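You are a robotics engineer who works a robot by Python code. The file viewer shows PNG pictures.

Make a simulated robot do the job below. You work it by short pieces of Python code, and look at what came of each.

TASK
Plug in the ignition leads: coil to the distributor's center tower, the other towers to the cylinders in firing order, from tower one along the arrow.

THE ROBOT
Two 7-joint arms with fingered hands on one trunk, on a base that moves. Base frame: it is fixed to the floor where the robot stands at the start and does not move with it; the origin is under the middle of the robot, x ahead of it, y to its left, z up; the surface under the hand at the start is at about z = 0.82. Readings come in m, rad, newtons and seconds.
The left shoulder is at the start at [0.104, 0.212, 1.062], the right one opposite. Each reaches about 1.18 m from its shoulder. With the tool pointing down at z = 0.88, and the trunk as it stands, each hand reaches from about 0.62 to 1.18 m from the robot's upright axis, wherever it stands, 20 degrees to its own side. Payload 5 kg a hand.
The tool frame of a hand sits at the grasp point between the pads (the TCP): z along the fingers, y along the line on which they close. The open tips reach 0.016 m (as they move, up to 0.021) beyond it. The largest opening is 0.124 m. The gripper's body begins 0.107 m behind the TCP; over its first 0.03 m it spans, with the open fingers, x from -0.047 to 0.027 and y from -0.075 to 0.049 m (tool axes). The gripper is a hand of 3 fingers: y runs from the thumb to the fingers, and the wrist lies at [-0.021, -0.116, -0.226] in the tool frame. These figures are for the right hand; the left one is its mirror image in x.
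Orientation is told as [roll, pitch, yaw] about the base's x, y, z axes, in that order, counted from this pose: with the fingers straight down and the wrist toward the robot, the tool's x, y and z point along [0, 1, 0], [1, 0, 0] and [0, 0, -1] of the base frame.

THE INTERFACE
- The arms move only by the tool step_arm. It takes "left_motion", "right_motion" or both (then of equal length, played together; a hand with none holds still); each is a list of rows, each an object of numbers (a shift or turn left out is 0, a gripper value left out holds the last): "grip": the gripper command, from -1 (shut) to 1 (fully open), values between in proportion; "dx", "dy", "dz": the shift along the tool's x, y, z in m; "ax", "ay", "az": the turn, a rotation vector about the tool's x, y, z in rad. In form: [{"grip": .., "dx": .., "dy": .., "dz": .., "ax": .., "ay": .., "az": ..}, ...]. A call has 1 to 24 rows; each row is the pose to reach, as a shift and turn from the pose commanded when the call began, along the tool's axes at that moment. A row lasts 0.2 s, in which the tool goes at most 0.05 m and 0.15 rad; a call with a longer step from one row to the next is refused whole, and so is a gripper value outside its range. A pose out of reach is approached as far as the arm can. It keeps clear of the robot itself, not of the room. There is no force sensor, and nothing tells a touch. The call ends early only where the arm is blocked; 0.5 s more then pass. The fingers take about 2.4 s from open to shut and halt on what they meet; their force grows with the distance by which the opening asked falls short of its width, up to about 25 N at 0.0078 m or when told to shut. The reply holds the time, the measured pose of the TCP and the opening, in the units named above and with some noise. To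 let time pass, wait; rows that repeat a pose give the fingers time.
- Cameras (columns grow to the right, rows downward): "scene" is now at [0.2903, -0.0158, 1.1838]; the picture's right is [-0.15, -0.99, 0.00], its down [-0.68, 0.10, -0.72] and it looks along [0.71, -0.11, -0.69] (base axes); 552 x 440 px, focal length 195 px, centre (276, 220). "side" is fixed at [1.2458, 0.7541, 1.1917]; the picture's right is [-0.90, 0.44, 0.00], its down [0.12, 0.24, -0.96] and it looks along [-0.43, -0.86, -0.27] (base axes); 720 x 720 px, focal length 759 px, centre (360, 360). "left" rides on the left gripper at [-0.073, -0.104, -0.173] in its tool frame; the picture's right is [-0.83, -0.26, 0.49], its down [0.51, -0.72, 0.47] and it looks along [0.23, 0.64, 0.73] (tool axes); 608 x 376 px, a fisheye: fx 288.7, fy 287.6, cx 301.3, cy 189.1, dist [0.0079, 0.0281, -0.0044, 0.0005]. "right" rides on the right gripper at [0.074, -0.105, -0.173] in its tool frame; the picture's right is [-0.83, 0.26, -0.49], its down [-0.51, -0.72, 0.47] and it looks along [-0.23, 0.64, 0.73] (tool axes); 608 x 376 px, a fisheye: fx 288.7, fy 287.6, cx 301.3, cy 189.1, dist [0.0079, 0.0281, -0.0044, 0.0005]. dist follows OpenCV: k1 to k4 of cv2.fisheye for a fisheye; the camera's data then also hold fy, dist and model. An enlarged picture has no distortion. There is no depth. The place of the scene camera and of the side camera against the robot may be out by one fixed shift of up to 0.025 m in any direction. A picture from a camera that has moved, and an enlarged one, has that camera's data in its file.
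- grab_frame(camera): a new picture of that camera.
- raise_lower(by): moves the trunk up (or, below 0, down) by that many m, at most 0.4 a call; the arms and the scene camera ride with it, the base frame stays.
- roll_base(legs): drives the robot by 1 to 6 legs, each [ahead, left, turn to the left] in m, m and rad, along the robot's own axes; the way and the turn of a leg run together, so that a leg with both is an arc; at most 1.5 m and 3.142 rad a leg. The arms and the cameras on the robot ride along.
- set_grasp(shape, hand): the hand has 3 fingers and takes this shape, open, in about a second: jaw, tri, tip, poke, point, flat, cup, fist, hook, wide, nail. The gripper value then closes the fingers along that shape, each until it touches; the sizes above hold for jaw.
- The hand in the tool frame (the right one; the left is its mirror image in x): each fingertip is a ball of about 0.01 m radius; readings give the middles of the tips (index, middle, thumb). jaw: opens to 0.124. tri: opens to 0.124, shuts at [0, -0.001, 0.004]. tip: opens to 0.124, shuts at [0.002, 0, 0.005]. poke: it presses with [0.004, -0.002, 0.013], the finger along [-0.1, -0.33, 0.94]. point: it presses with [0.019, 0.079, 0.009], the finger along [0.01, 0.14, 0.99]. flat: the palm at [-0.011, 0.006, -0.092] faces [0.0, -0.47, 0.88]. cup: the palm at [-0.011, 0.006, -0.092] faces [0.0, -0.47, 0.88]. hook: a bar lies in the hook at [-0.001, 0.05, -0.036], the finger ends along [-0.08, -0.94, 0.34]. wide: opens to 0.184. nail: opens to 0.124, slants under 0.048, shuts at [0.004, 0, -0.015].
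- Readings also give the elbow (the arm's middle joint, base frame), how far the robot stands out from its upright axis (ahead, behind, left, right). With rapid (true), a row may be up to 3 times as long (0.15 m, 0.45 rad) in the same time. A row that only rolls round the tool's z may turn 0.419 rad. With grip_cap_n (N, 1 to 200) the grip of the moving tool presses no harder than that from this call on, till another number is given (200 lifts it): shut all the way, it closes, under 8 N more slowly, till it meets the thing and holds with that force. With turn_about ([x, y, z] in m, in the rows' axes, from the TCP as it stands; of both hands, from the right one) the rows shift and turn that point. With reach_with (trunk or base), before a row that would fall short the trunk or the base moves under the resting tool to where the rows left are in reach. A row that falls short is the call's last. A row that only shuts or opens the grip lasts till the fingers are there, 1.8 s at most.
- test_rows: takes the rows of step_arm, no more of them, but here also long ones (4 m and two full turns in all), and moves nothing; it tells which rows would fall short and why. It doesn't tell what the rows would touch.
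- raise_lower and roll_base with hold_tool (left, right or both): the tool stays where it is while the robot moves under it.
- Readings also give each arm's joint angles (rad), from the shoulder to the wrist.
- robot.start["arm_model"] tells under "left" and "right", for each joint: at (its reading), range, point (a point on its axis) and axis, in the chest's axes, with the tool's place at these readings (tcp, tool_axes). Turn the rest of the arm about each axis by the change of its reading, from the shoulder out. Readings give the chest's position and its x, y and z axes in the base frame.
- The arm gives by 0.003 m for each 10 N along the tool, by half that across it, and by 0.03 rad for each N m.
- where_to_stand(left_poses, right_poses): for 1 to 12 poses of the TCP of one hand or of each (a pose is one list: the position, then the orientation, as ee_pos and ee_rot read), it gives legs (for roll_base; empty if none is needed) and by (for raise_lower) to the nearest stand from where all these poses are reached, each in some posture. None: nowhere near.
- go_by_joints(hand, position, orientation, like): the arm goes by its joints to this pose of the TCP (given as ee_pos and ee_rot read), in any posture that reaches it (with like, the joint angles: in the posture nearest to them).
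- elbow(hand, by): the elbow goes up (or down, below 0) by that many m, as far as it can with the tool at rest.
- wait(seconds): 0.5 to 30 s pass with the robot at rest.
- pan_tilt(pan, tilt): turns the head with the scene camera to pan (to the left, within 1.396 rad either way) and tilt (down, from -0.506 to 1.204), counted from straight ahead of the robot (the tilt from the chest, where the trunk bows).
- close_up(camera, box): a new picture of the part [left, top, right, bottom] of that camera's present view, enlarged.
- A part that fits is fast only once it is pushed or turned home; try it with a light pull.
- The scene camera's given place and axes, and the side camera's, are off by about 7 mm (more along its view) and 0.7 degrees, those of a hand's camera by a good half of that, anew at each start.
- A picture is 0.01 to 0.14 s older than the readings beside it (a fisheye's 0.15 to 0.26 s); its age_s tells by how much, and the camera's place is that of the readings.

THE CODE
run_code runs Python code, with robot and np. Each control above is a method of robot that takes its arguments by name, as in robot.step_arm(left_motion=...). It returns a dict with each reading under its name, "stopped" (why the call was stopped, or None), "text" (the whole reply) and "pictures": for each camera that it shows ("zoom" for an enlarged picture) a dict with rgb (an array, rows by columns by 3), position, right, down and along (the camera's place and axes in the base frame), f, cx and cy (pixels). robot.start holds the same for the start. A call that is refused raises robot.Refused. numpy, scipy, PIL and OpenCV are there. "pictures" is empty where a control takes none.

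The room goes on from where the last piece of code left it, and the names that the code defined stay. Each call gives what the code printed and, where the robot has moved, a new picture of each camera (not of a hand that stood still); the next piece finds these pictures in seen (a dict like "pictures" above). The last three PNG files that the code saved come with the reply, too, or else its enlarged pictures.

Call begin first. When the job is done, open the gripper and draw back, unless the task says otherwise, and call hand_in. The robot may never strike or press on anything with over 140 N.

Request:
begin()

```text
The code runs in /workdir/runs/start0.
time: 0.0
left_ee_pos: [0.6426, 0.1977, 1.1632]
left_ee_rot: [0.001, 0.002, -0.001]
left_finger_gap: 0.1235
left_shape: jaw
left_fingertips: [[-0.0075, 0.0712, 0.0034], [0.0164, 0.0706, 0.0048], [-0.0004, -0.0719, 0.0024]]
left_joint angles: [2.271, 0.827, -0.801, 2.065, 1.342, -2.011, 1.033]
left_elbow: [0.4446, 0.5461, 1.1036]
right_ee_pos: [0.6722, -0.4415, 1.1183]
right_ee_rot: [0.0, -0.002, -0.002]
right_finger_gap: 0.1237
right_shape: jaw
right_fingertips: [[0.0093, 0.0718, 0.0041], [-0.0157, 0.0727, 0.0048], [0.0001, -0.0713, 0.0014]]
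right_joint angles: [0.585, 2.028, 0.374, 1.915, -1.353, 1.1, -2.608]
right_elbow: [0.1509, -0.6337, 1.281]
trunk travel left (down, up): [-0.25, 0.313]
robot x, y, heading: [-0.0018, -0.001, 0.001]
stands out: [0.768, 0.3, 0.64, 0.729]
chest position: [0.0891, 0.0011, 1.0729]
chest axes: [[0.7945, 0.0, -0.6072], [0.0, 1.0, 0.0], [0.6072, 0.0, 0.7945]]
head pan, tilt: [-0.148, 0.763]
at 0 s; pictures: scene, right, left, side
```

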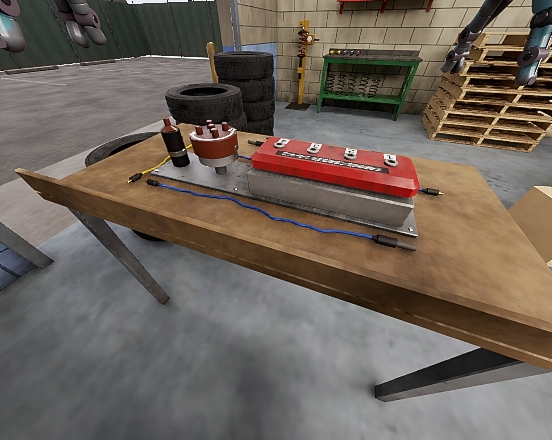

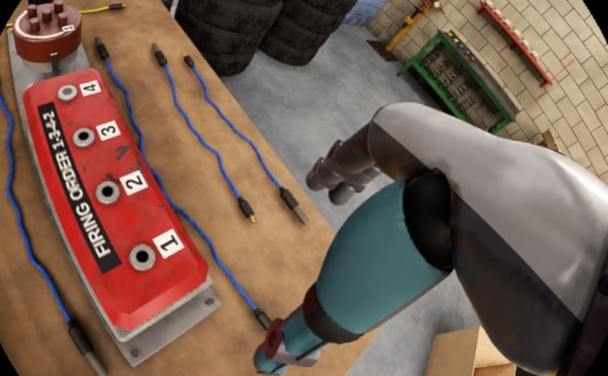

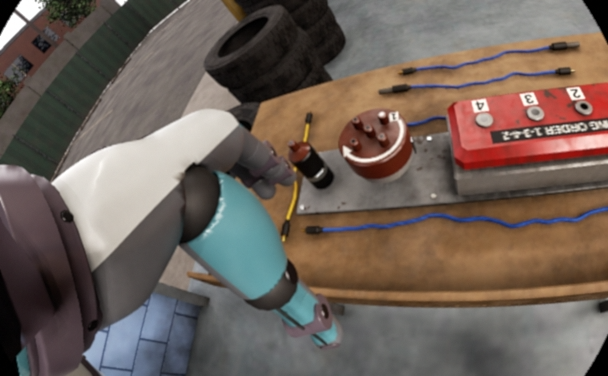

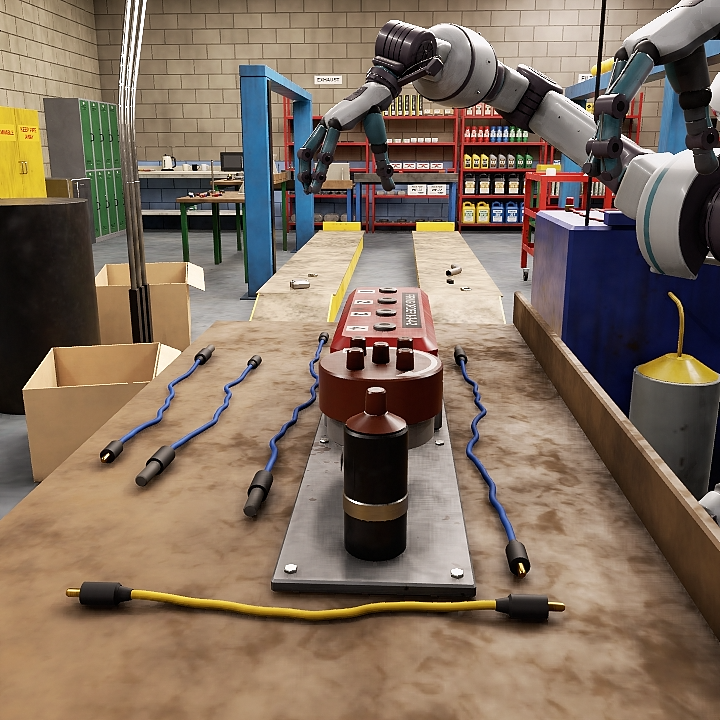

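```python
import numpy as np, cv2
from PIL import Image
print(robot.start.keys())
for k,v in robot.start['pictures'].items():
    print(k,{a:(b if a!='rgb' else b.shape) for a,b in v.items()})
print(robot.start['arm_model'])
r=robot.close_up(camera='side',box=[280,280,480,480]); print(r['text'])
r=robot.close_up(camera='left',box=[280,80,440,200])
r=robot.close_up(camera='scene',box=[140,100,280,200])
```

```text
dict_keys(['stopped', 'text', 'time', 'left_ee_pos', 'left_ee_rot', 'left_finger_gap', 'left_shape', 'left_fingertips', 'left_joint angles', 'left_elbow', 'right_ee_pos', 'right_ee_rot', 'right_finger_gap', 'right_shape', 'right_fingertips', 'right_joint angles', 'right_elbow', 'trunk travel left (down, up)', 'robot x, y, heading', 'stands out', 'chest position', 'chest axes', 'head pan, tilt', 'pictures', 'arm_model'])
scene {'position': array([ 0.2903, -0.0158,  1.1838]), 'right': array([-0.1485, -0.9889,  0.    ]), 'down': array([-0.6835,  0.1026, -0.7227]), 'along': array([ 0.7147, -0.1073, -0.6911]), 'f': 195.0, 'cx': 276.0, 'cy': 220.0, 'age_s': 0.039, 'rgb': (440, 552, 3)}
right {'position': array([ 0.5682, -0.3673,  1.2907]), 'right': array([ 0.2621, -0.8295,  0.4931]), 'down': array([-0.7213, -0.5078, -0.471 ]), 'along': array([ 0.6411, -0.2322, -0.7315]), 'f': 288.7, 'cx': 301.3, 'cy': 189.1, 'fy': 287.6, 'dist': array([ 0.0079,  0.0281, -0.0044,  0.0005]), 'model': 'fisheye', 'age_s': 0.233, 'rgb': (376, 608, 3)}
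left {'position': array([0.5386, 0.1223, 1.3372]), 'right': array([-0.261 , -0.8301, -0.4927]), 'down': array([-0.7219,  0.5067, -0.4713]), 'along': array([ 0.6409,  0.2327, -0.7315]), 'f': 288.7, 'cx': 301.3, 'cy': 189.1, 'fy': 287.6, 'dist': array([ 0.0079,  0.0281, -0.0044,  0.0005]), 'model': 'fisheye', 'age_s': 0.192, 'rgb': (376, 608, 3)}
side {'position': array([1.2458, 0.7541, 1.1917]), 'right': array([-0.896,  0.444,  0.   ]), 'down': array([ 0.1204,  0.2431, -0.9625]), 'along': array([-0.4273, -0.8624, -0.2713]), 'f': 758.7, 'cx': 360.0, 'cy': 360.0, 'age_s': 0.064, 'rgb': (720, 720, 3)}
{'left': {'at': [2.27015, 0.82694, -0.80058, 2.06472, 1.34303, -2.00992, 1.03254], 'range': [[-1.15192, 2.96706], [-0.40143, 2.56563], [-2.56563, 2.56563], [0.03491, 2.51327], [-2.86234, 2.86234], [-2.00713, 2.00713], [-3.00197, 3.00197]], 'point': [[0.02, 0.1279, 0.0], [0.02, 0.2117, 0.0], [0.0944, 0.3173, 0.0625], [0.2663, 0.5463, 0.2398], [0.2418, 0.4515, 0.3479], [0.1564, 0.2183, 0.5166], [0.2093, 0.2183, 0.5018]], 'axis': [[0.0, -1.0, 0.0], [-0.6437, 0.0, 0.7653], [-0.5182, -0.7359, -0.4358], [0.8541, -0.4715, -0.2195], [0.2844, 0.7768, -0.5619], [-0.2313, -0.5132, -0.8265], [-0.963, 0.0001, 0.2694]], 'slides': [False, False, False, False, False, False, False], 'tcp': [0.3853, 0.1969, 0.4077], 'tool_axes': [[-0.0001, 1.0, -0.0007], [0.7947, 0.0005, 0.6069], [0.6069, -0.0005, -0.7947]]}, 'right': {'at': [0.58469, 2.02877, 0.37315, 1.91428, -1.3528, 1.09973, -2.607], 'range': [[-1.15192, 2.96706], [-0.40143, 2.56563], [-2.56563, 2.56563], [0.03491, 2.51327], [-2.86234, 2.86234], [-2.00713, 2.00713], [-3.00197, 3.00197]], 'point': [[0.02, -0.128, 0.0], [0.02, -0.2117, 0.0], [-0.015, -0.3405, 0.0529], [-0.0754, -0.635, 0.2046], [0.0145, -0.5993, 0.3137], [0.2078, -0.463, 0.4988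], [0.2607, -0.463, 0.484]], 'axis': [[0.0, -1.0, 0.0], [-0.8339, 0.0, -0.5519], [-0.2441, -0.8969, 0.3687], [-0.7649, 0.4118, 0.4953], [0.6435, 0.4538, 0.6164], [-0.137, 0.8606, -0.4905], [0.9631, 0.0, -0.2691]], 'slides': [False, False, False, False, False, False, False], 'tcp': [0.4367, -0.4416, 0.39], 'tool_axes': [[0.0, 1.0, 0.0002], [0.7945, -0.0001, 0.6073], [0.6073, 0.0001, -0.7945]]}}
3.60 times; it has an f, cx and cy of its own
at 0 s; pictures: 002_zoom.png, 003_zoom.png, 004_zoom.png
```

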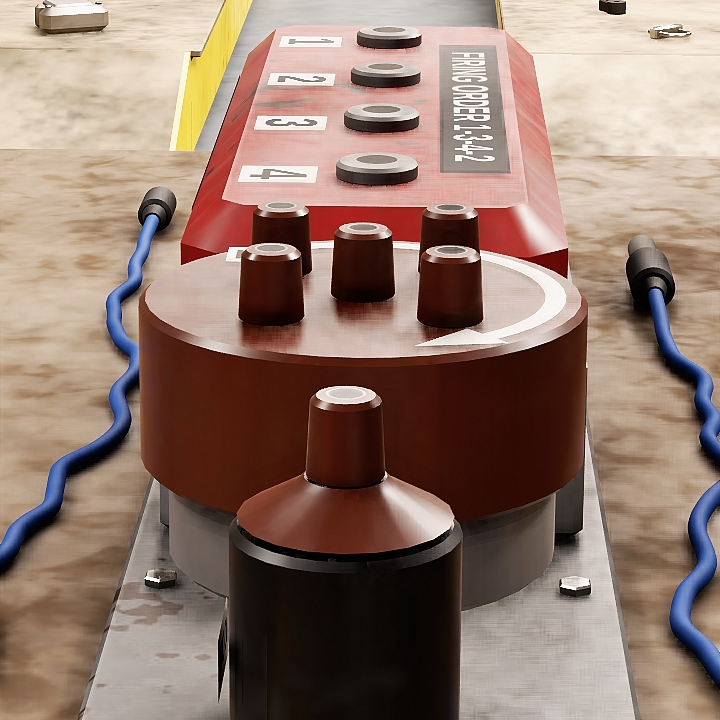

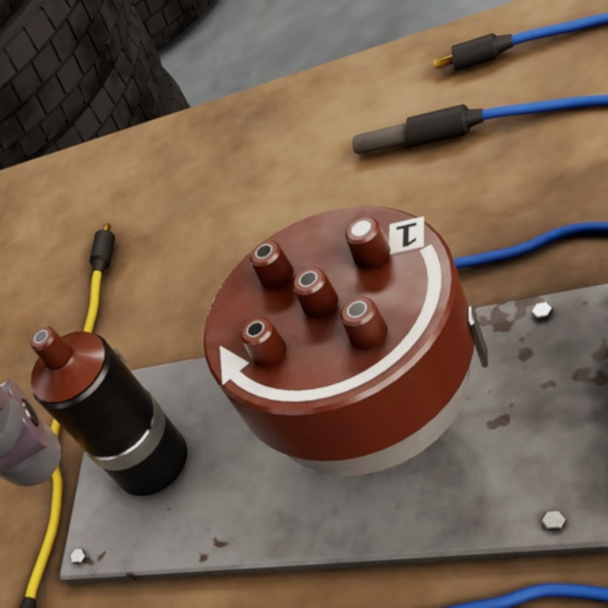

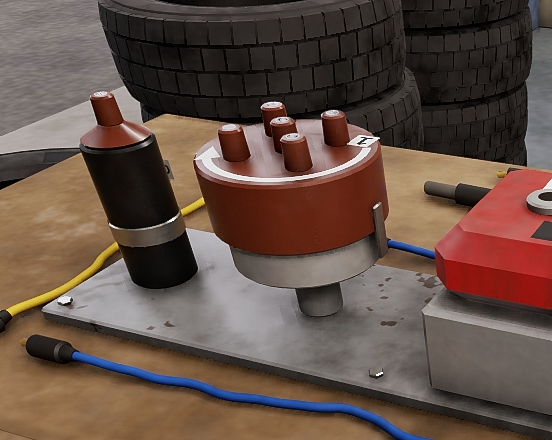

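```python
Z={}
def zoom(cam,box,name=None):
    r=robot.close_up(camera=cam,box=box)
    p=r['pictures']['zoom']
    if name: Z[name]=p
    return p
p=zoom('side',[50,520,170,640],'s_y1')
p=zoom('side',[460,520,580,640],'s_y2')
p=zoom('side',[80,380,300,560],'s_b')
print({a:(b if a!='rgb' else b.shape) for a,b in p.items()})
```

```text
{'position': array([1.2458, 0.7541, 1.1917]), 'right': array([-0.896,  0.444,  0.   ]), 'down': array([ 0.1204,  0.2431, -0.9625]), 'along': array([-0.4273, -0.8624, -0.2713]), 'f': 2483.1, 'cx': 916.4, 'cy': 0.0, 'age_s': 0.064, 'rgb': (720, 720, 3)}
at 0 s; pictures: 005_zoom.png, 006_zoom.png, 007_zoom.png
```

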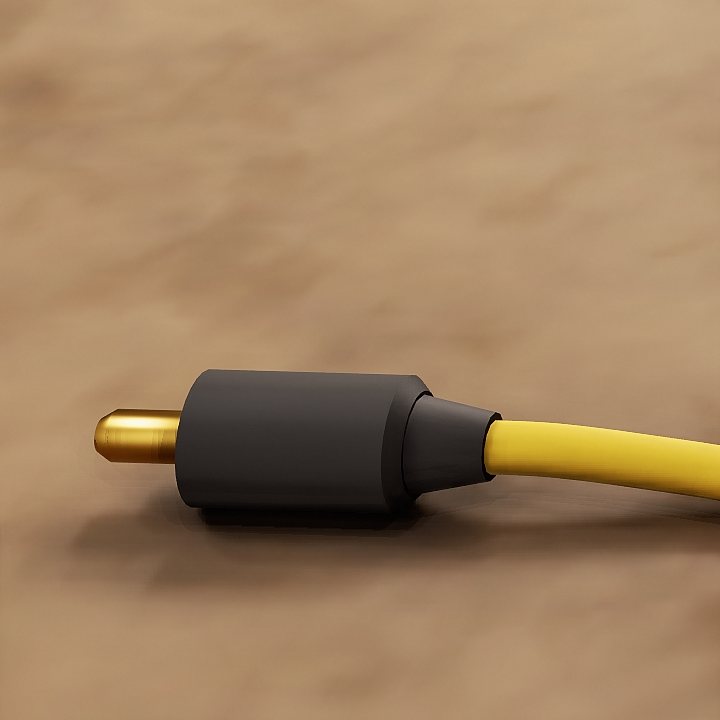

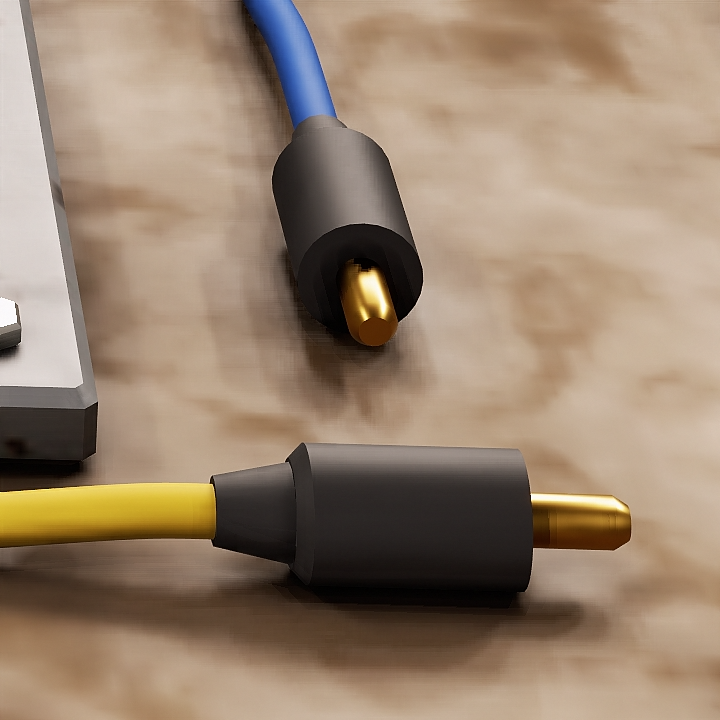

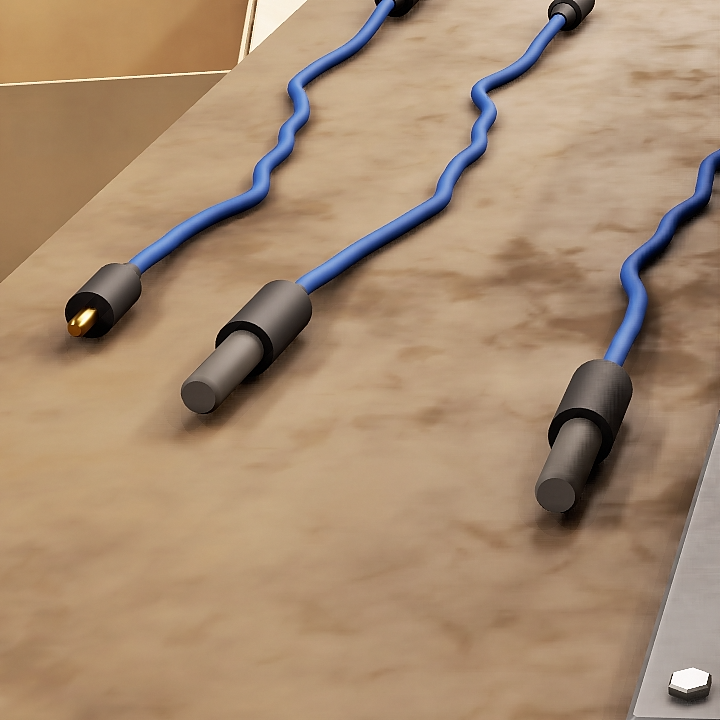

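```python
def ray(p,u,v):
    if p.get('model')=='fisheye':
        K=np.array([[p['f'],0,p['cx']],[0,p['fy'],p['cy']],[0,0,1.]])
        xy=cv2.fisheye.undistortPoints(np.array([[[u,v]]],float),K,np.array(p['dist'],float)).ravel()
        x,y=xy
    else:
        x=(u-p['cx'])/p['f']; y=(v-p['cy'])/p['f']
    d=x*np.array(p['right'])+y*np.array(p['down'])+np.array(p['along'])
    return np.array(p['position'],float), d/np.linalg.norm(d)
def proj(p,X):
    d=np.array(X,float)-p['position']
    c=np.array([d@p['right'],d@p['down'],d@p['along']])
    if p.get('model')=='fisheye':
        r=np.hypot(c[0],c[1]); th=np.arctan2(r,c[2]); k=p['dist']
        thd=th*(1+k[0]*th**2+k[1]*th**4+k[2]*th**6+k[3]*th**8)
        return np.array([p['cx']+p['f']*thd*c[0]/r,p['cy']+p['fy']*thd*c[1]/r])
    return np.array([p['cx']+p['f']*c[0]/c[2],p['cy']+p['f']*c[1]/c[2]])
def onz(p,u,v,z):
    o,d=ray(p,u,v); return o+d*(z-o[2])/d[2]
def tri(*obs):
    A=np.zeros((3,3));b=np.zeros(3);R=[]
    for p,u,v in obs:
        o,d=ray(p,u,v);M=np.eye(3)-np.outer(d,d);A+=M;b+=M@o;R.append((o,M))
    X=np.linalg.solve(A,b)
    return X,np.array([np.linalg.norm(M@(X-o)) for o,M in R])
np.set_printoptions(precision=4,suppress=True,linewidth=150)
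S0=robot.start['pictures']
a=zoom('side',[280,280,480,480],'s_d')
b=zoom('left',[280,80,440,200],'l_d')
c=zoom('scene',[140,100,280,200],'c_d')
pts={'coil':[(345,394),(43,338),(101,95)],'ctr':[(363,228),(310,277),(283,120)],'t1':[(281,207),(362,228),(333,113)],'t2':[(450,209),(357,309),(293,137)],'t3':[(449,251),(256,328),(230,127)],'t4':[(271,248),(264,251),(272,104)]}
for k,v in pts.items():
    print(k,tri((a,*v[0]),(b,*v[1]),(c,*v[2])),tri((a,*v[0]),(b,*v[1]))[0],tri((b,*v[1]),(c,*v[2]))[0])
```

```text
coil (array([0.9606, 0.2173, 0.9949]), array([0.0039, 0.0084, 0.0065])) [0.9601 0.2173 0.991 ] [0.9358 0.2114 1.0072]
ctr (array([0.8858, 0.0801, 0.9951]), array([0.0018, 0.0076, 0.0069])) [0.8857 0.083  0.9922] [0.8757 0.0801 1.0011]
t1 (array([0.8959, 0.0468, 0.9947]), array([0.0017, 0.0085, 0.0078])) [0.8959 0.0504 0.9919] [0.8864 0.0473 1.0001]
t2 (array([0.8522, 0.0713, 0.9949]), array([0.0016, 0.0075, 0.0069])) [0.8521 0.0745 0.9924] [0.8446 0.0714 0.9997]
t3 (array([0.8763, 0.1144, 0.9953]), array([0.0023, 0.0073, 0.0063])) [0.876  0.1166 0.9923] [0.8648 0.1136 1.0022]
t4 (array([0.9199, 0.0906, 0.9954]), array([0.0023, 0.0085, 0.0073])) [0.9198 0.0933 0.9922] [0.9061 0.0903 1.0028]
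at 0 s; pictures: 008_zoom.png, 009_zoom.png, 010_zoom.png
```

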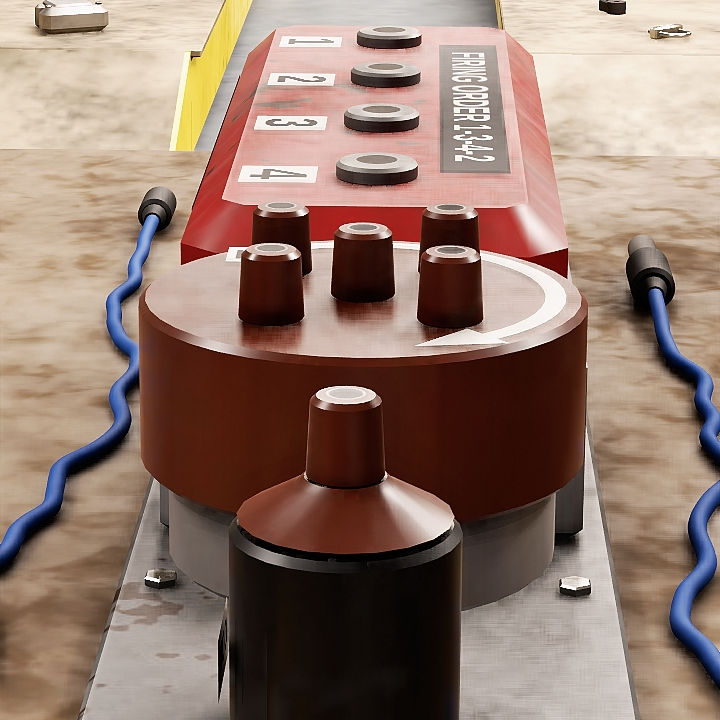

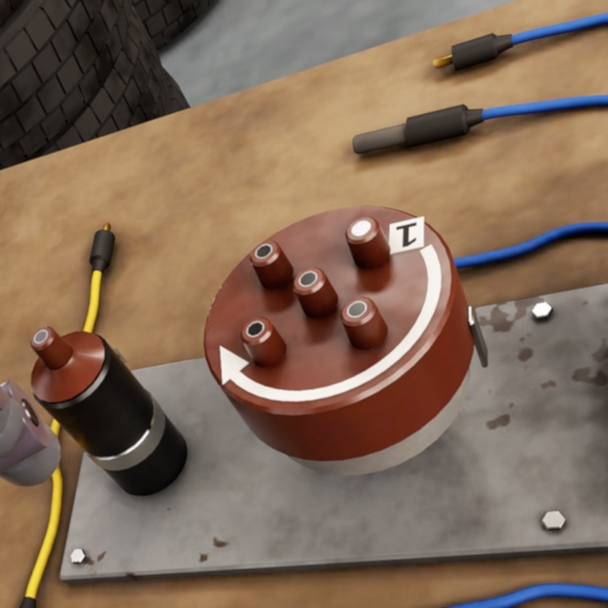

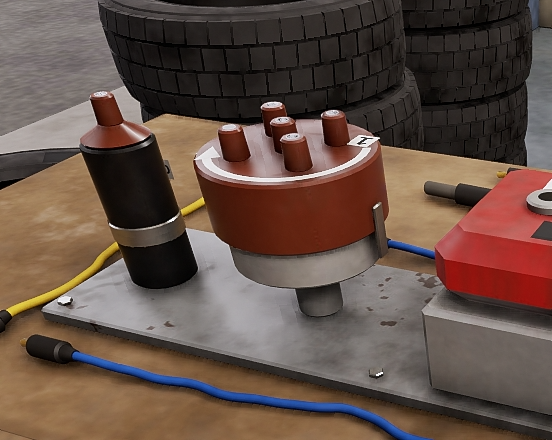

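```python
def projN(p,X):
    d=X-p['position']
    c=np.stack([d@p['right'],d@p['down'],d@p['along']],-1)
    if p.get('model')=='fisheye':
        r=np.hypot(c[...,0],c[...,1])+1e-12; th=np.arctan2(r,c[...,2]); k=p['dist']
        thd=th*(1+k[0]*th**2+k[1]*th**4+k[2]*th**6+k[3]*th**8)
        return np.stack([p['cx']+p['f']*thd*c[...,0]/r,p['cy']+p['fy']*thd*c[...,1]/r],-1)
    zz=np.where(c[...,2]>1e-3,c[...,2],1e-3)
    return np.stack([p['cx']+p['f']*c[...,0]/zz,p['cy']+p['f']*c[...,1]/zz],-1)
def topmap(p,z,xr=(0.35,1.3),yr=(-0.65,0.55),res=0.0013,grid=0.1):
    xs=np.arange(xr[1],xr[0],-res); ys=np.arange(yr[1],yr[0],-res)
    X=np.stack(np.broadcast_arrays(xs[:,None],ys[None,:],z),-1)
    uv=projN(p,X).astype(np.float32)
    im=cv2.remap(np.ascontiguousarray(p['rgb']),uv[...,0],uv[...,1],cv2.INTER_LINEAR)
    if grid:
        for x in np.arange(np.ceil(xr[0]/grid)*grid,xr[1],grid):
            r=int((xr[1]-x)/res); im[r:r+1]=im[r:r+1]//2+np.array([0,127,0],np.uint8); cv2.putText(im,'%.2f'%x,(2,r-2),0,0.4,(255,255,0),1)
        for y in np.arange(np.ceil(yr[0]/grid)*grid,yr[1],grid):
            c=int((yr[1]-y)/res); im[:,c:c+1]=im[:,c:c+1]//2+np.array([0,127,0],np.uint8); cv2.putText(im,'%.2f'%y,(c+2,12),0,0.4,(255,255,0),1)
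    return im
def save(im,n): Image.fromarray(im).save(n)
save(topmap(S0['side'],0.828),'m1.png');save(topmap(S0['left'],0.828),'m2.png');save(topmap(S0['right'],0.828),'m3.png')
```

```text
at 0 s; pictures: m1.png, m2.png, m3.png
```

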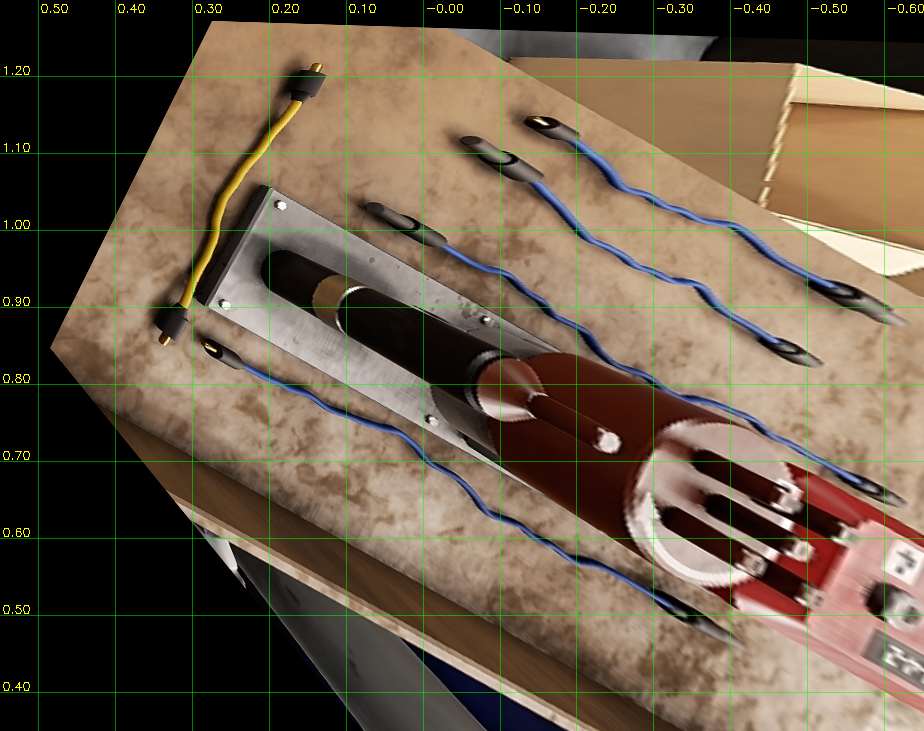

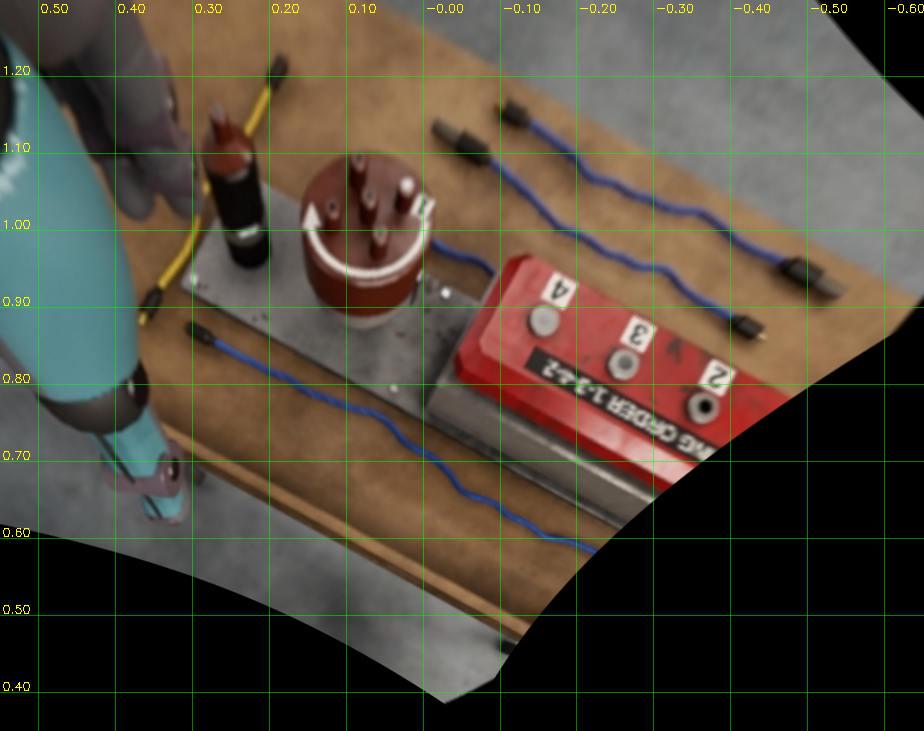

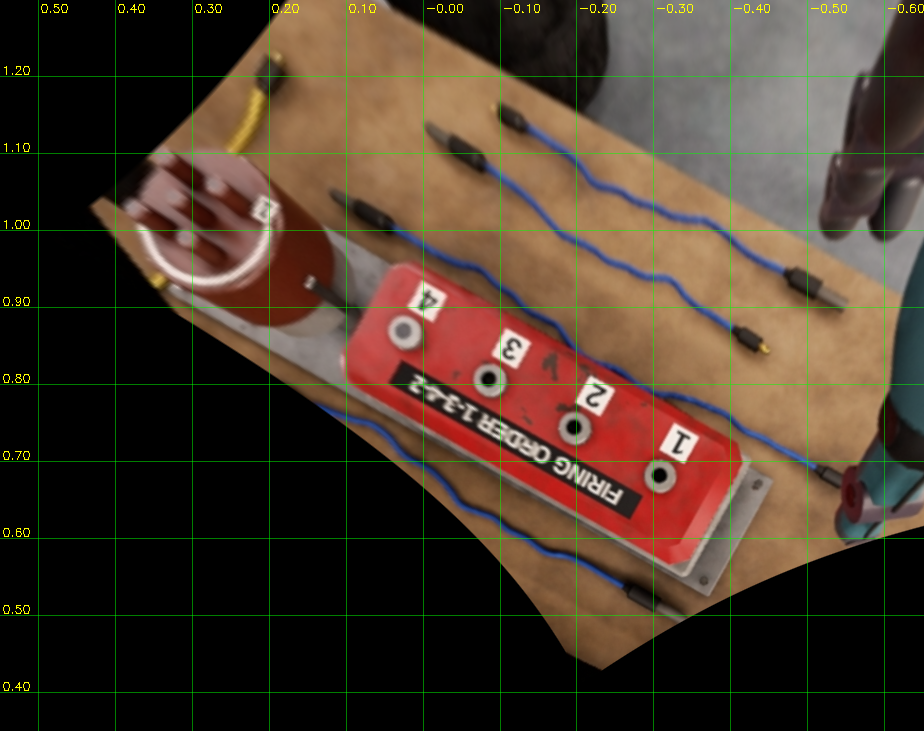

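```python
from scipy.spatial.transform import Rotation as Rot
R0=np.array([[0,1,0],[1,0,0],[0,0,-1.]]).T
def rpy2R(r): return Rot.from_euler('xyz',r).as_matrix()@R0
def R2rpy(R): return Rot.from_matrix(R@R0.T).as_euler('xyz')
L=[]
for i in range(5):
    r=robot.wait(seconds=0.5); L.append(list(r['left_ee_pos'])+list(r['left_ee_rot'])+list(r['right_ee_pos'])+list(r['robot x, y, heading']))
print(np.array(L)); print(r['text'])
zoom('side',[280,10,460,210]);zoom('side',[560,20,720,220])
print([m for m in dir(robot) if not m.startswith('_')])
```

```text
[[ 0.6425  0.1977  1.1632  0.001   0.002  -0.001   0.6722 -0.4415  1.1182 -0.0018 -0.001   0.001 ]
 [ 0.6426  0.1977  1.1632  0.001   0.002  -0.001   0.6722 -0.4415  1.1183 -0.0018 -0.001   0.001 ]
 [ 0.6426  0.1977  1.1632  0.001   0.002  -0.001   0.6722 -0.4415  1.1183 -0.0018 -0.001   0.001 ]
 [ 0.6426  0.1977  1.1632  0.001   0.002  -0.001   0.6722 -0.4415  1.1183 -0.0018 -0.001   0.001 ]
 [ 0.6426  0.1977  1.1632  0.001   0.002  -0.001   0.6722 -0.4415  1.1183 -0.0018 -0.001   0.001 ]]
time: 2.5
left_ee_pos: [0.6426, 0.1977, 1.1632]
left_ee_rot: [0.001, 0.002, -0.001]
left_finger_gap: 0.1235
left_shape: jaw
left_fingertips: [[-0.0075, 0.0712, 0.0034], [0.0164, 0.0706, 0.0048], [-0.0004, -0.0719, 0.0024]]
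left_joint angles: [2.271, 0.827, -0.801, 2.065, 1.344, -2.011, 1.033]
left_elbow: [0.4446, 0.5461, 1.1036]
right_ee_pos: [0.6722, -0.4415, 1.1183]
right_ee_rot: [0.0, -0.002, -0.002]
right_finger_gap: 0.1239
right_shape: jaw
right_fingertips: [[0.0093, 0.0718, 0.0041], [-0.0157, 0.0727, 0.0048], [0.0001, -0.0713, 0.0014]]
right_joint angles: [0.585, 2.028, 0.374, 1.915, -1.353, 1.1, -2.608]
right_elbow: [0.1509, -0.6337, 1.281]
trunk travel left (down, up): [-0.25, 0.313]
robot x, y, heading: [-0.0018, -0.001, 0.001]
stands out: [0.768, 0.3, 0.64, 0.729]
chest position: [0.0891, 0.0011, 1.0729]
chest axes: [[0.7946, 0.0, -0.6072], [0.0, 1.0, 0.0], [0.6072, 0.0, 0.7946]]
head pan, tilt: [-0.148, 0.763]
['Refused', 'start']
at 3 s; pictures: scene, side, 016_zoom.png, 017_zoom.png
```

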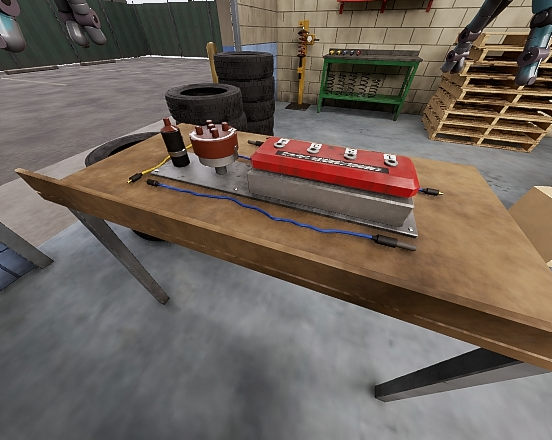

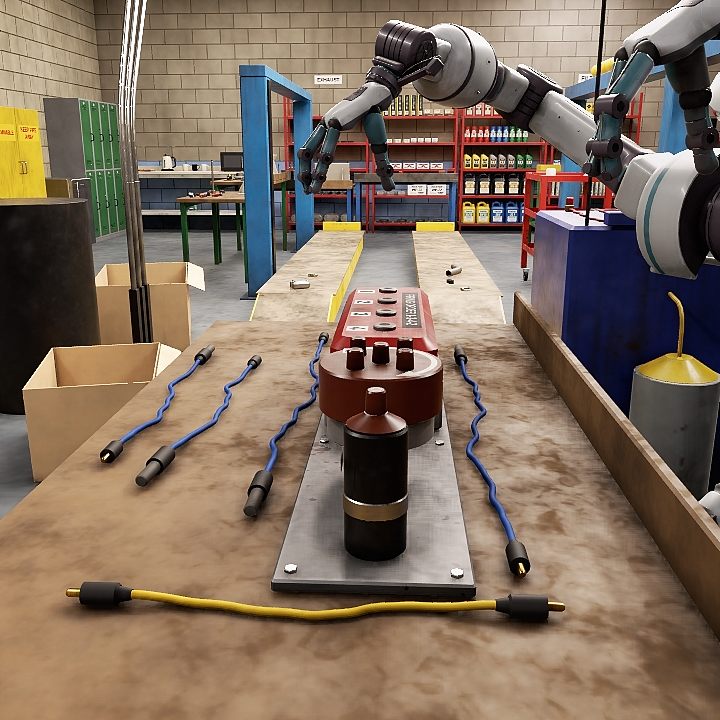

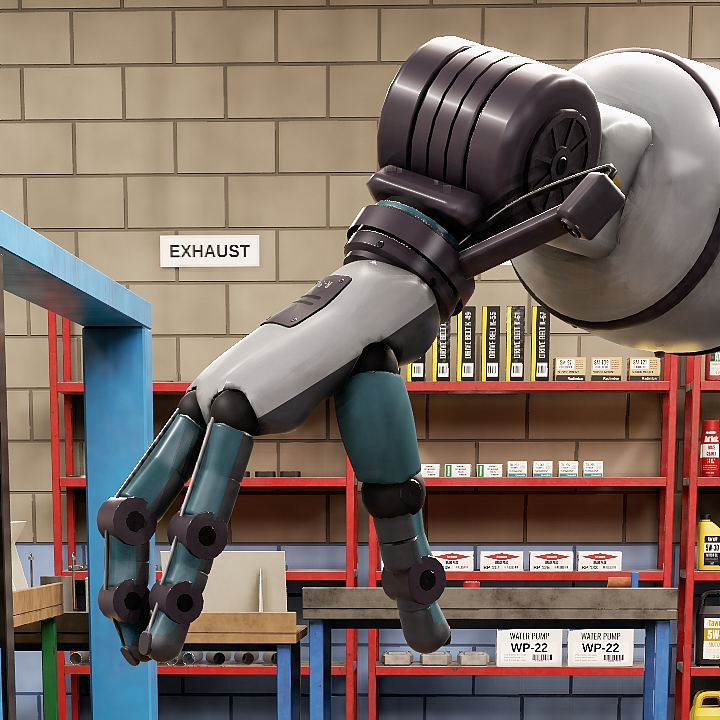

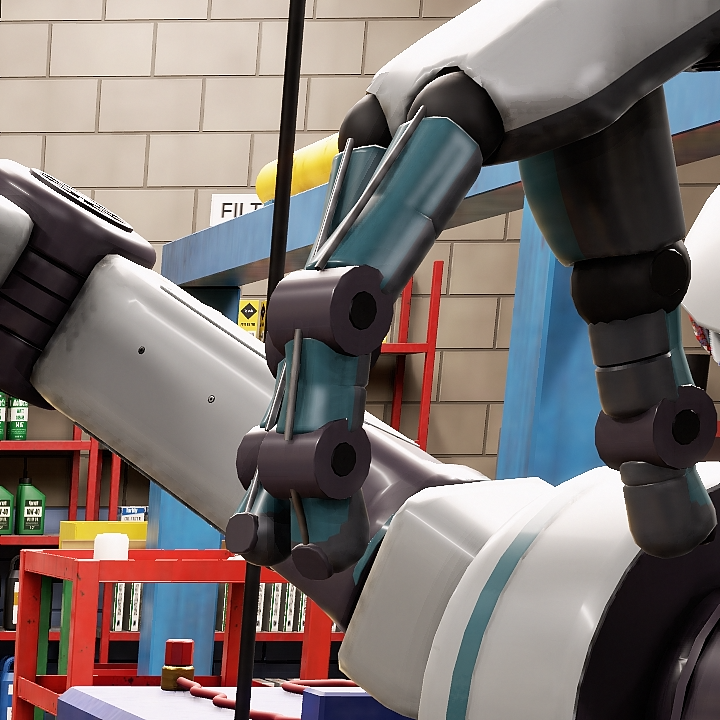

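```python
ims=[]
for pan,tilt in [(1.2,0.8),(0,1.2),(-1.2,0.8)]:
    r=robot.pan_tilt(pan=pan,tilt=tilt)
    p=robot.grab_frame(camera='scene')['pictures']['scene']; ims.append(p['rgb']); Z['pan%.1f'%pan]=p
save(np.hstack(ims),'look.png')
r=robot.pan_tilt(pan=0,tilt=0.6)
print(r['text'])
```

```text
time: 9.8
left_ee_pos: [0.6426, 0.1977, 1.1632]
left_ee_rot: [0.001, 0.002, -0.001]
left_finger_gap: 0.1235
left_shape: jaw
left_fingertips: [[-0.0075, 0.0712, 0.0034], [0.0164, 0.0706, 0.0048], [-0.0004, -0.0719, 0.0024]]
left_joint angles: [2.271, 0.827, -0.801, 2.065, 1.344, -2.011, 1.033]
left_elbow: [0.4446, 0.5461, 1.1036]
right_ee_pos: [0.6722, -0.4415, 1.1183]
right_ee_rot: [0.0, -0.002, -0.002]
right_finger_gap: 0.1239
right_shape: jaw
right_fingertips: [[0.0093, 0.0718, 0.0041], [-0.0157, 0.0727, 0.0048], [0.0001, -0.0713, 0.0014]]
right_joint angles: [0.585, 2.028, 0.374, 1.915, -1.353, 1.1, -2.608]
right_elbow: [0.1509, -0.6337, 1.281]
trunk travel left (down, up): [-0.25, 0.313]
robot x, y, heading: [-0.0018, -0.001, 0.001]
stands out: [0.768, 0.3, 0.64, 0.729]
chest position: [0.0891, 0.0011, 1.0729]
chest axes: [[0.7946, 0.0, -0.6072], [0.0, 1.0, 0.0], [0.6072, 0.0, 0.7946]]
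head pan, tilt: [-0.002, 0.602]
at 10 s; pictures: scene, side, look.png
```

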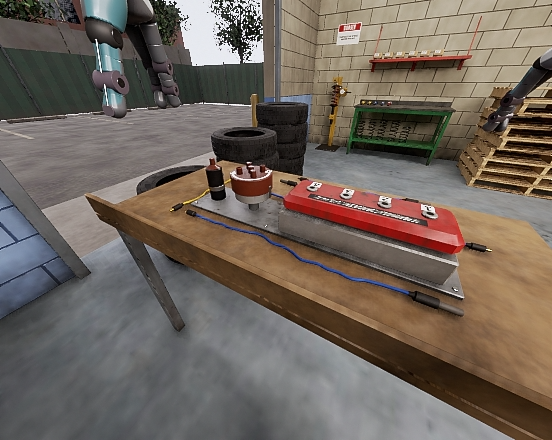

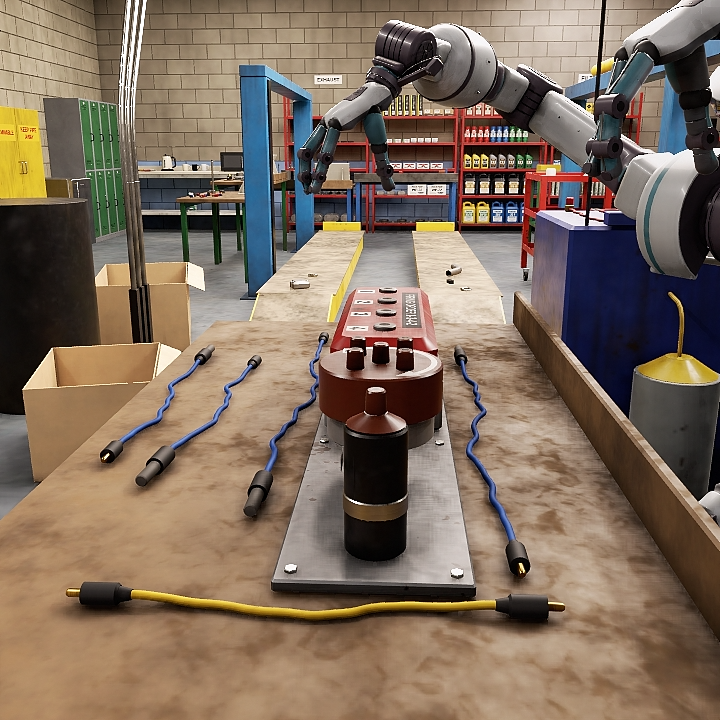

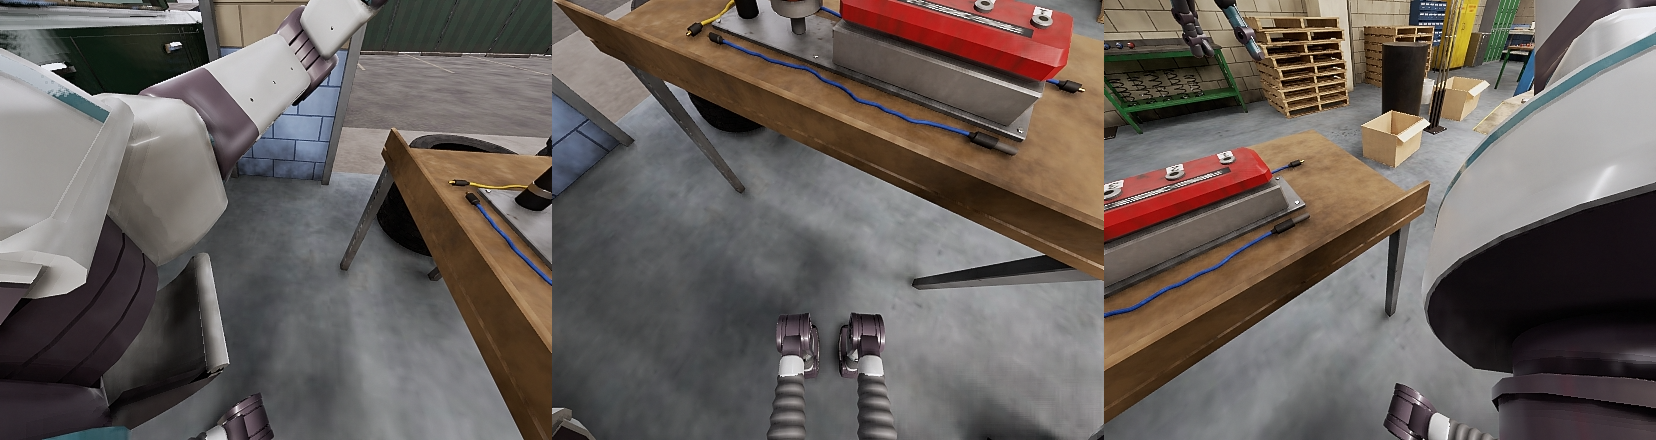

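```python
a=zoom('side',[320,270,440,390],'s_w')
b=zoom('right',[20,60,220,300],'r_w')
c=zoom('scene',[290,160,450,240],'c_w')
```

```text
at 10 s; pictures: 027_zoom.png, 028_zoom.png, 029_zoom.png
```

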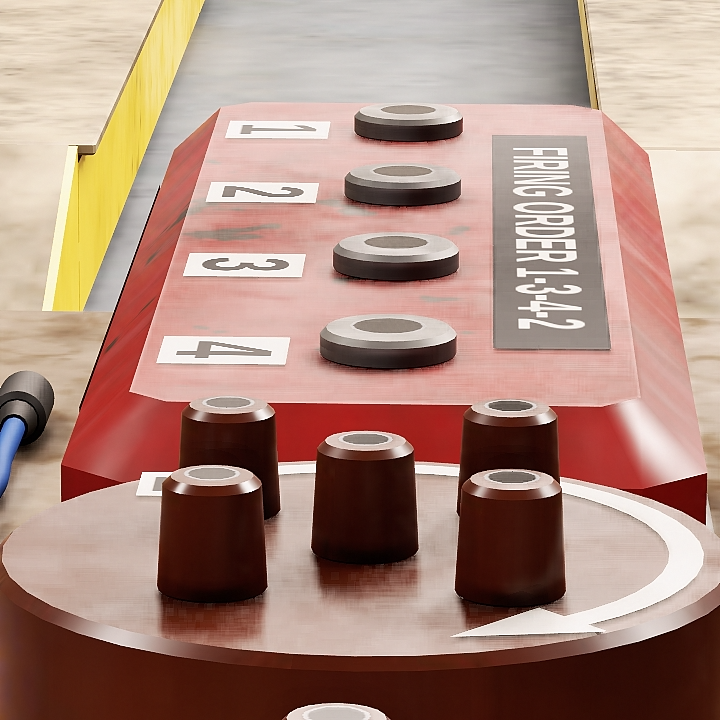

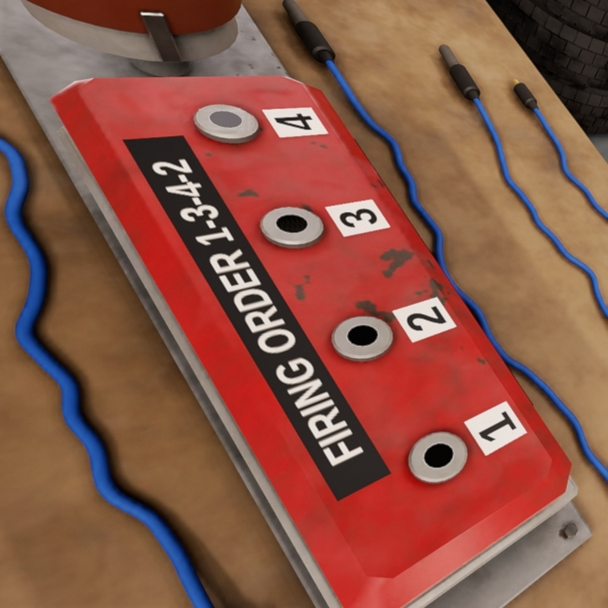

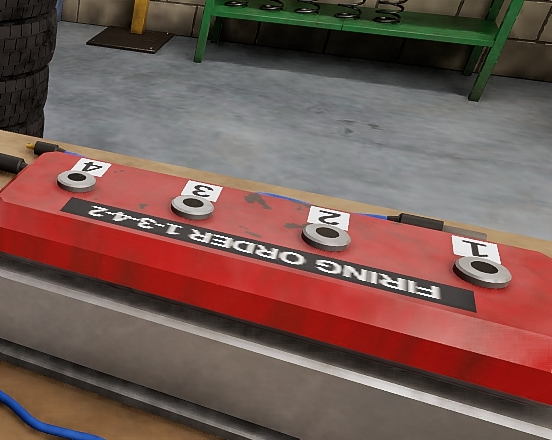

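```python
pw={'w1':[(408,109),(438,455),(483,267)],'w2':[(402,170),(362,335),(326,232)],'w3':[(395,242),(292,223),(192,203)],'w4':[(388,325),(225,119),(77,177)]}
W={}
for k,v in pw.items():
    W[k]=tri((a,*v[0]),(b,*v[1]),(c,*v[2]))[0]
    print(k,tri((a,*v[0]),(b,*v[1]),(c,*v[2])),tri((a,*v[0]),(b,*v[1]))[0],tri((b,*v[1]),(c,*v[2]))[0])
d=W['w4']-W['w1'];print(d,np.linalg.norm(d)/3,np.arctan2(-d[0],d[1]))
TH=-0.515
RT=Rot.from_euler('z',TH).as_matrix()
def T2B(p): return RT@np.array(p,float)
def B2T(p): return RT.T@np.array(p,float)
for k in W: print(k,B2T(W[k]))
for k,v in pts.items(): print(k,B2T(tri((Z['s_d'],*v[0]),(Z['l_d'],*v[1]),(Z['c_d'],*v[2]))[0]))
print('lip',B2T(tri((S0['side'],515,292),(Z['pan-1.2'],1428-1104,181))[0]), B2T(tri((S0['scene'],18,168),(S0['left'],188,273))[0]))
```

```text
w1 (array([ 0.6525, -0.3295,  0.971 ]), array([0.0062, 0.0066, 0.0057])) [ 0.6527 -0.3277  0.9661] [ 0.6458 -0.3262  0.98  ]
w2 (array([ 0.6962, -0.2522,  0.9711]), array([0.0059, 0.0067, 0.0055])) [ 0.6965 -0.2499  0.9666] [ 0.6888 -0.2506  0.9793]
w3 (array([ 0.74  , -0.1749,  0.9707]), array([0.0054, 0.0064, 0.0052])) [ 0.7405 -0.1723  0.9669] [ 0.7322 -0.1747  0.978 ]
w4 (array([ 0.7833, -0.0976,  0.971 ]), array([0.0053, 0.0067, 0.0055])) [ 0.7836 -0.0949  0.9672] [ 0.7745 -0.0988  0.9781]
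[0.1308 0.2319 0.    ] 0.08873175410827432 -0.5134515081159753
w1 [0.7301 0.0346 0.971 ]
w2 [0.7301 0.1234 0.9711]
w3 [0.7302 0.2123 0.9707]
w4 [0.7297 0.3008 0.971 ]
coil [0.729  0.6622 0.9949]
ctr [0.7315 0.5061 0.9951]
t1 [0.7566 0.4819 0.9947]
t2 [0.7065 0.4817 0.9949]
t3 [0.7062 0.5312 0.9953]
t4 [0.7559 0.5319 0.9954]
lip [ 0.4765 -0.3199  0.9001] [0.4582 0.9332 0.9248]
at 10 s; pictures: none, as the robot has not moved
```

```python
p=Z['pan1.2']
for nm,uv in dict(wallcorner=(328,185),wall2=(228,175),leg=(345,268),tire=(400,245),bin=(140,110)).items(): print(nm,B2T(onz(p,*uv,0)))
p=Z['pan0.0']
for nm,uv in dict(legL=(742-552,192),legR=(915-552,286),basefront=(790-552,315)).items(): print(nm,B2T(onz(p,*uv,0)))

last={}
def upd(r):
    global last
    last=r; return r
def state():
    return upd(robot.wait(seconds=0.5))
def pose(h,r=None):
    r=r or last
    return B2T(r[h+'_ee_pos']), RT.T@rpy2R(r[h+'_ee_rot'])
def toB(p,R): return list(T2B(p))+list(R2rpy(RT@R))
def nrm(v): v=np.array(v,float); return v/np.linalg.norm(v)
def toolR(h,d,n,alpha):
    d=nrm(d); n=np.array(n,float); n=nrm(n-d*(n@d)); a=np.radians(alpha)
    z=np.cos(a)*n+np.sin(a)*d; x=np.cos(a)*d-np.sin(a)*n
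    if h=='right': x=-x
    return np.stack([x,np.cross(z,x),z],1)
def hdir(deg): a=np.radians(deg); return np.array([np.cos(a),np.sin(a),0])
DOWN=np.array([0,0,-1.]);UP=-DOWN
def info(r=None):
    r=r or last
    for h in('left','right'):
        p,R=pose(h,r); print(h,'p',p,'z',R[:,2].round(3),'x',R[:,0].round(3),'gap',r[h+'_finger_gap'],r[h+'_shape'],'elbow',B2T(r[h+'_elbow']).round(3),'\n   q',r[h+'_joint angles'],'tips',r[h+'_fingertips'])
    b=r['robot x, y, heading']; print('base',B2T([b[0],b[1],0])[:2],round(b[2]-TH,4),'chest',B2T(r['chest position']),'trunk',r['trunk travel left (down, up)'],'stopped',r['stopped'],'t',r['time'])
state();info()
```

```text
wallcorner [0.4394 1.9043 0.    ]
wall2 [-0.6324  1.9372  0.    ]
leg [0.5135 0.9473 0.    ]
tire [0.9426 1.2054 0.    ]
bin [-2.9551  3.827   0.    ]
legL [0.4981 0.9426 0.    ]
legR [ 0.5037 -0.2713  0.    ]
basefront [0.0383 0.2529 0.    ]
left p [0.4619 0.4886 1.1632] z [-0.002 -0.    -1.   ] x [-0.492  0.871  0.001] gap 0.1235 jaw elbow [0.118 0.694 1.104] 
   q [2.271, 0.827, -0.801, 2.065, 1.342, -2.011, 1.033] tips [[-0.0075, 0.0712, 0.0034], [0.0164, 0.0706, 0.0048], [-0.0004, -0.0719, 0.0024]]
right p [ 0.8025 -0.0532  1.1183] z [ 0.002  0.001 -1.   ] x [-0.491  0.871 -0.   ] gap 0.1239 jaw elbow [ 0.443 -0.477  1.281] 
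   q [0.585, 2.028, 0.374, 1.915, -1.353, 1.1, -2.608] tips [[0.0093, 0.0718, 0.0041], [-0.0157, 0.0727, 0.0048], [0.0001, -0.0713, 0.0014]]
base [-0.0011 -0.0018] 0.516 chest [0.077  0.0448 1.0729] trunk [-0.25, 0.313] stopped None t 10.4
at 10 s; pictures: scene, side
```

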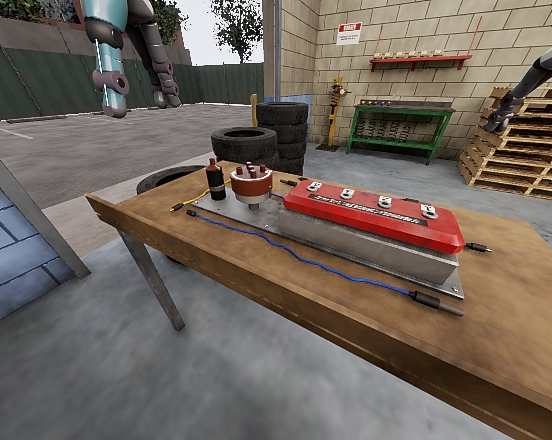

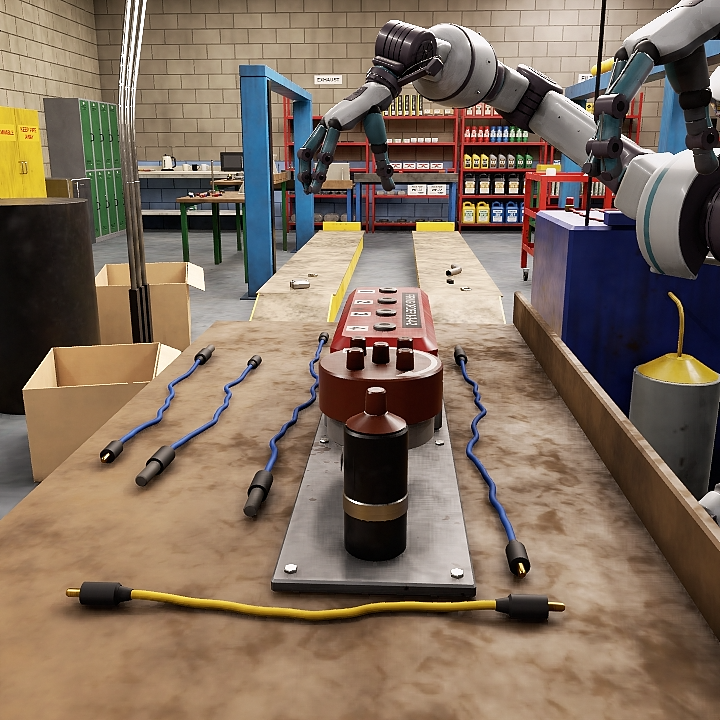

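```python
upd(robot.raise_lower(by=0.12));info()
upd(robot.roll_base(legs=[[0,0,TH],[0,0.5,0]]));info()
print(last['chest axes'])
```

```text
left p [0.4621 0.4877 1.282 ] z [-0.003 -0.001 -1.   ] x [-0.491  0.871 -0.   ] gap 0.1235 jaw elbow [0.114 0.68  1.212] 
   q [2.161, 0.799, -0.798, 2.011, 1.307, -2.011, 0.991] tips [[-0.0075, 0.0712, 0.0034], [0.0164, 0.0706, 0.0048], [-0.0004, -0.0719, 0.0024]]
right p [ 0.8026 -0.0533  1.2374] z [ 0.  0. -1.] x [-0.491  0.871  0.   ] gap 0.1239 jaw elbow [ 0.434 -0.472  1.417] 
   q [0.429, 2.08, 0.386, 1.859, -1.312, 1.059, -2.634] tips [[0.0093, 0.0718, 0.0041], [-0.0157, 0.0727, 0.0048], [0.0001, -0.0713, 0.0014]]
base [-0.001  -0.0017] 0.516 chest [0.0581 0.0334 1.1862] trunk [-0.37, 0.193] stopped None t 12.4
left p [0.639  0.7023 1.2831] z [-0.002 -0.003 -1.   ] x [-0.005  1.    -0.003] gap 0.1235 jaw elbow [0.43  1.041 1.215] 
   q [2.162, 0.798, -0.796, 2.009, 1.306, -2.011, 0.99] tips [[-0.0075, 0.0712, 0.0034], [0.0164, 0.0706, 0.0048], [-0.0004, -0.0719, 0.0024]]
right p [0.6716 0.0647 1.2377] z [-0.001 -0.    -1.   ] x [-0.004  1.    -0.   ] gap 0.1239 jaw elbow [ 0.149 -0.119  1.414] 
   q [0.429, 2.082, 0.386, 1.859, -1.312, 1.059, -2.634] tips [[0.0093, 0.0718, 0.0041], [-0.0157, 0.0727, 0.0048], [0.0001, -0.0713, 0.0014]]
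base [-0.0024  0.5   ] 0.003 chest [0.0633 0.5021 1.1848] trunk [-0.369, 0.194] stopped None t 19.1
[[0.7434, -0.4167, -0.5232], [0.4887, 0.8724, -0.0005], [0.4567, -0.2553, 0.8522]]
at 19 s; pictures: scene, right, left, side
```

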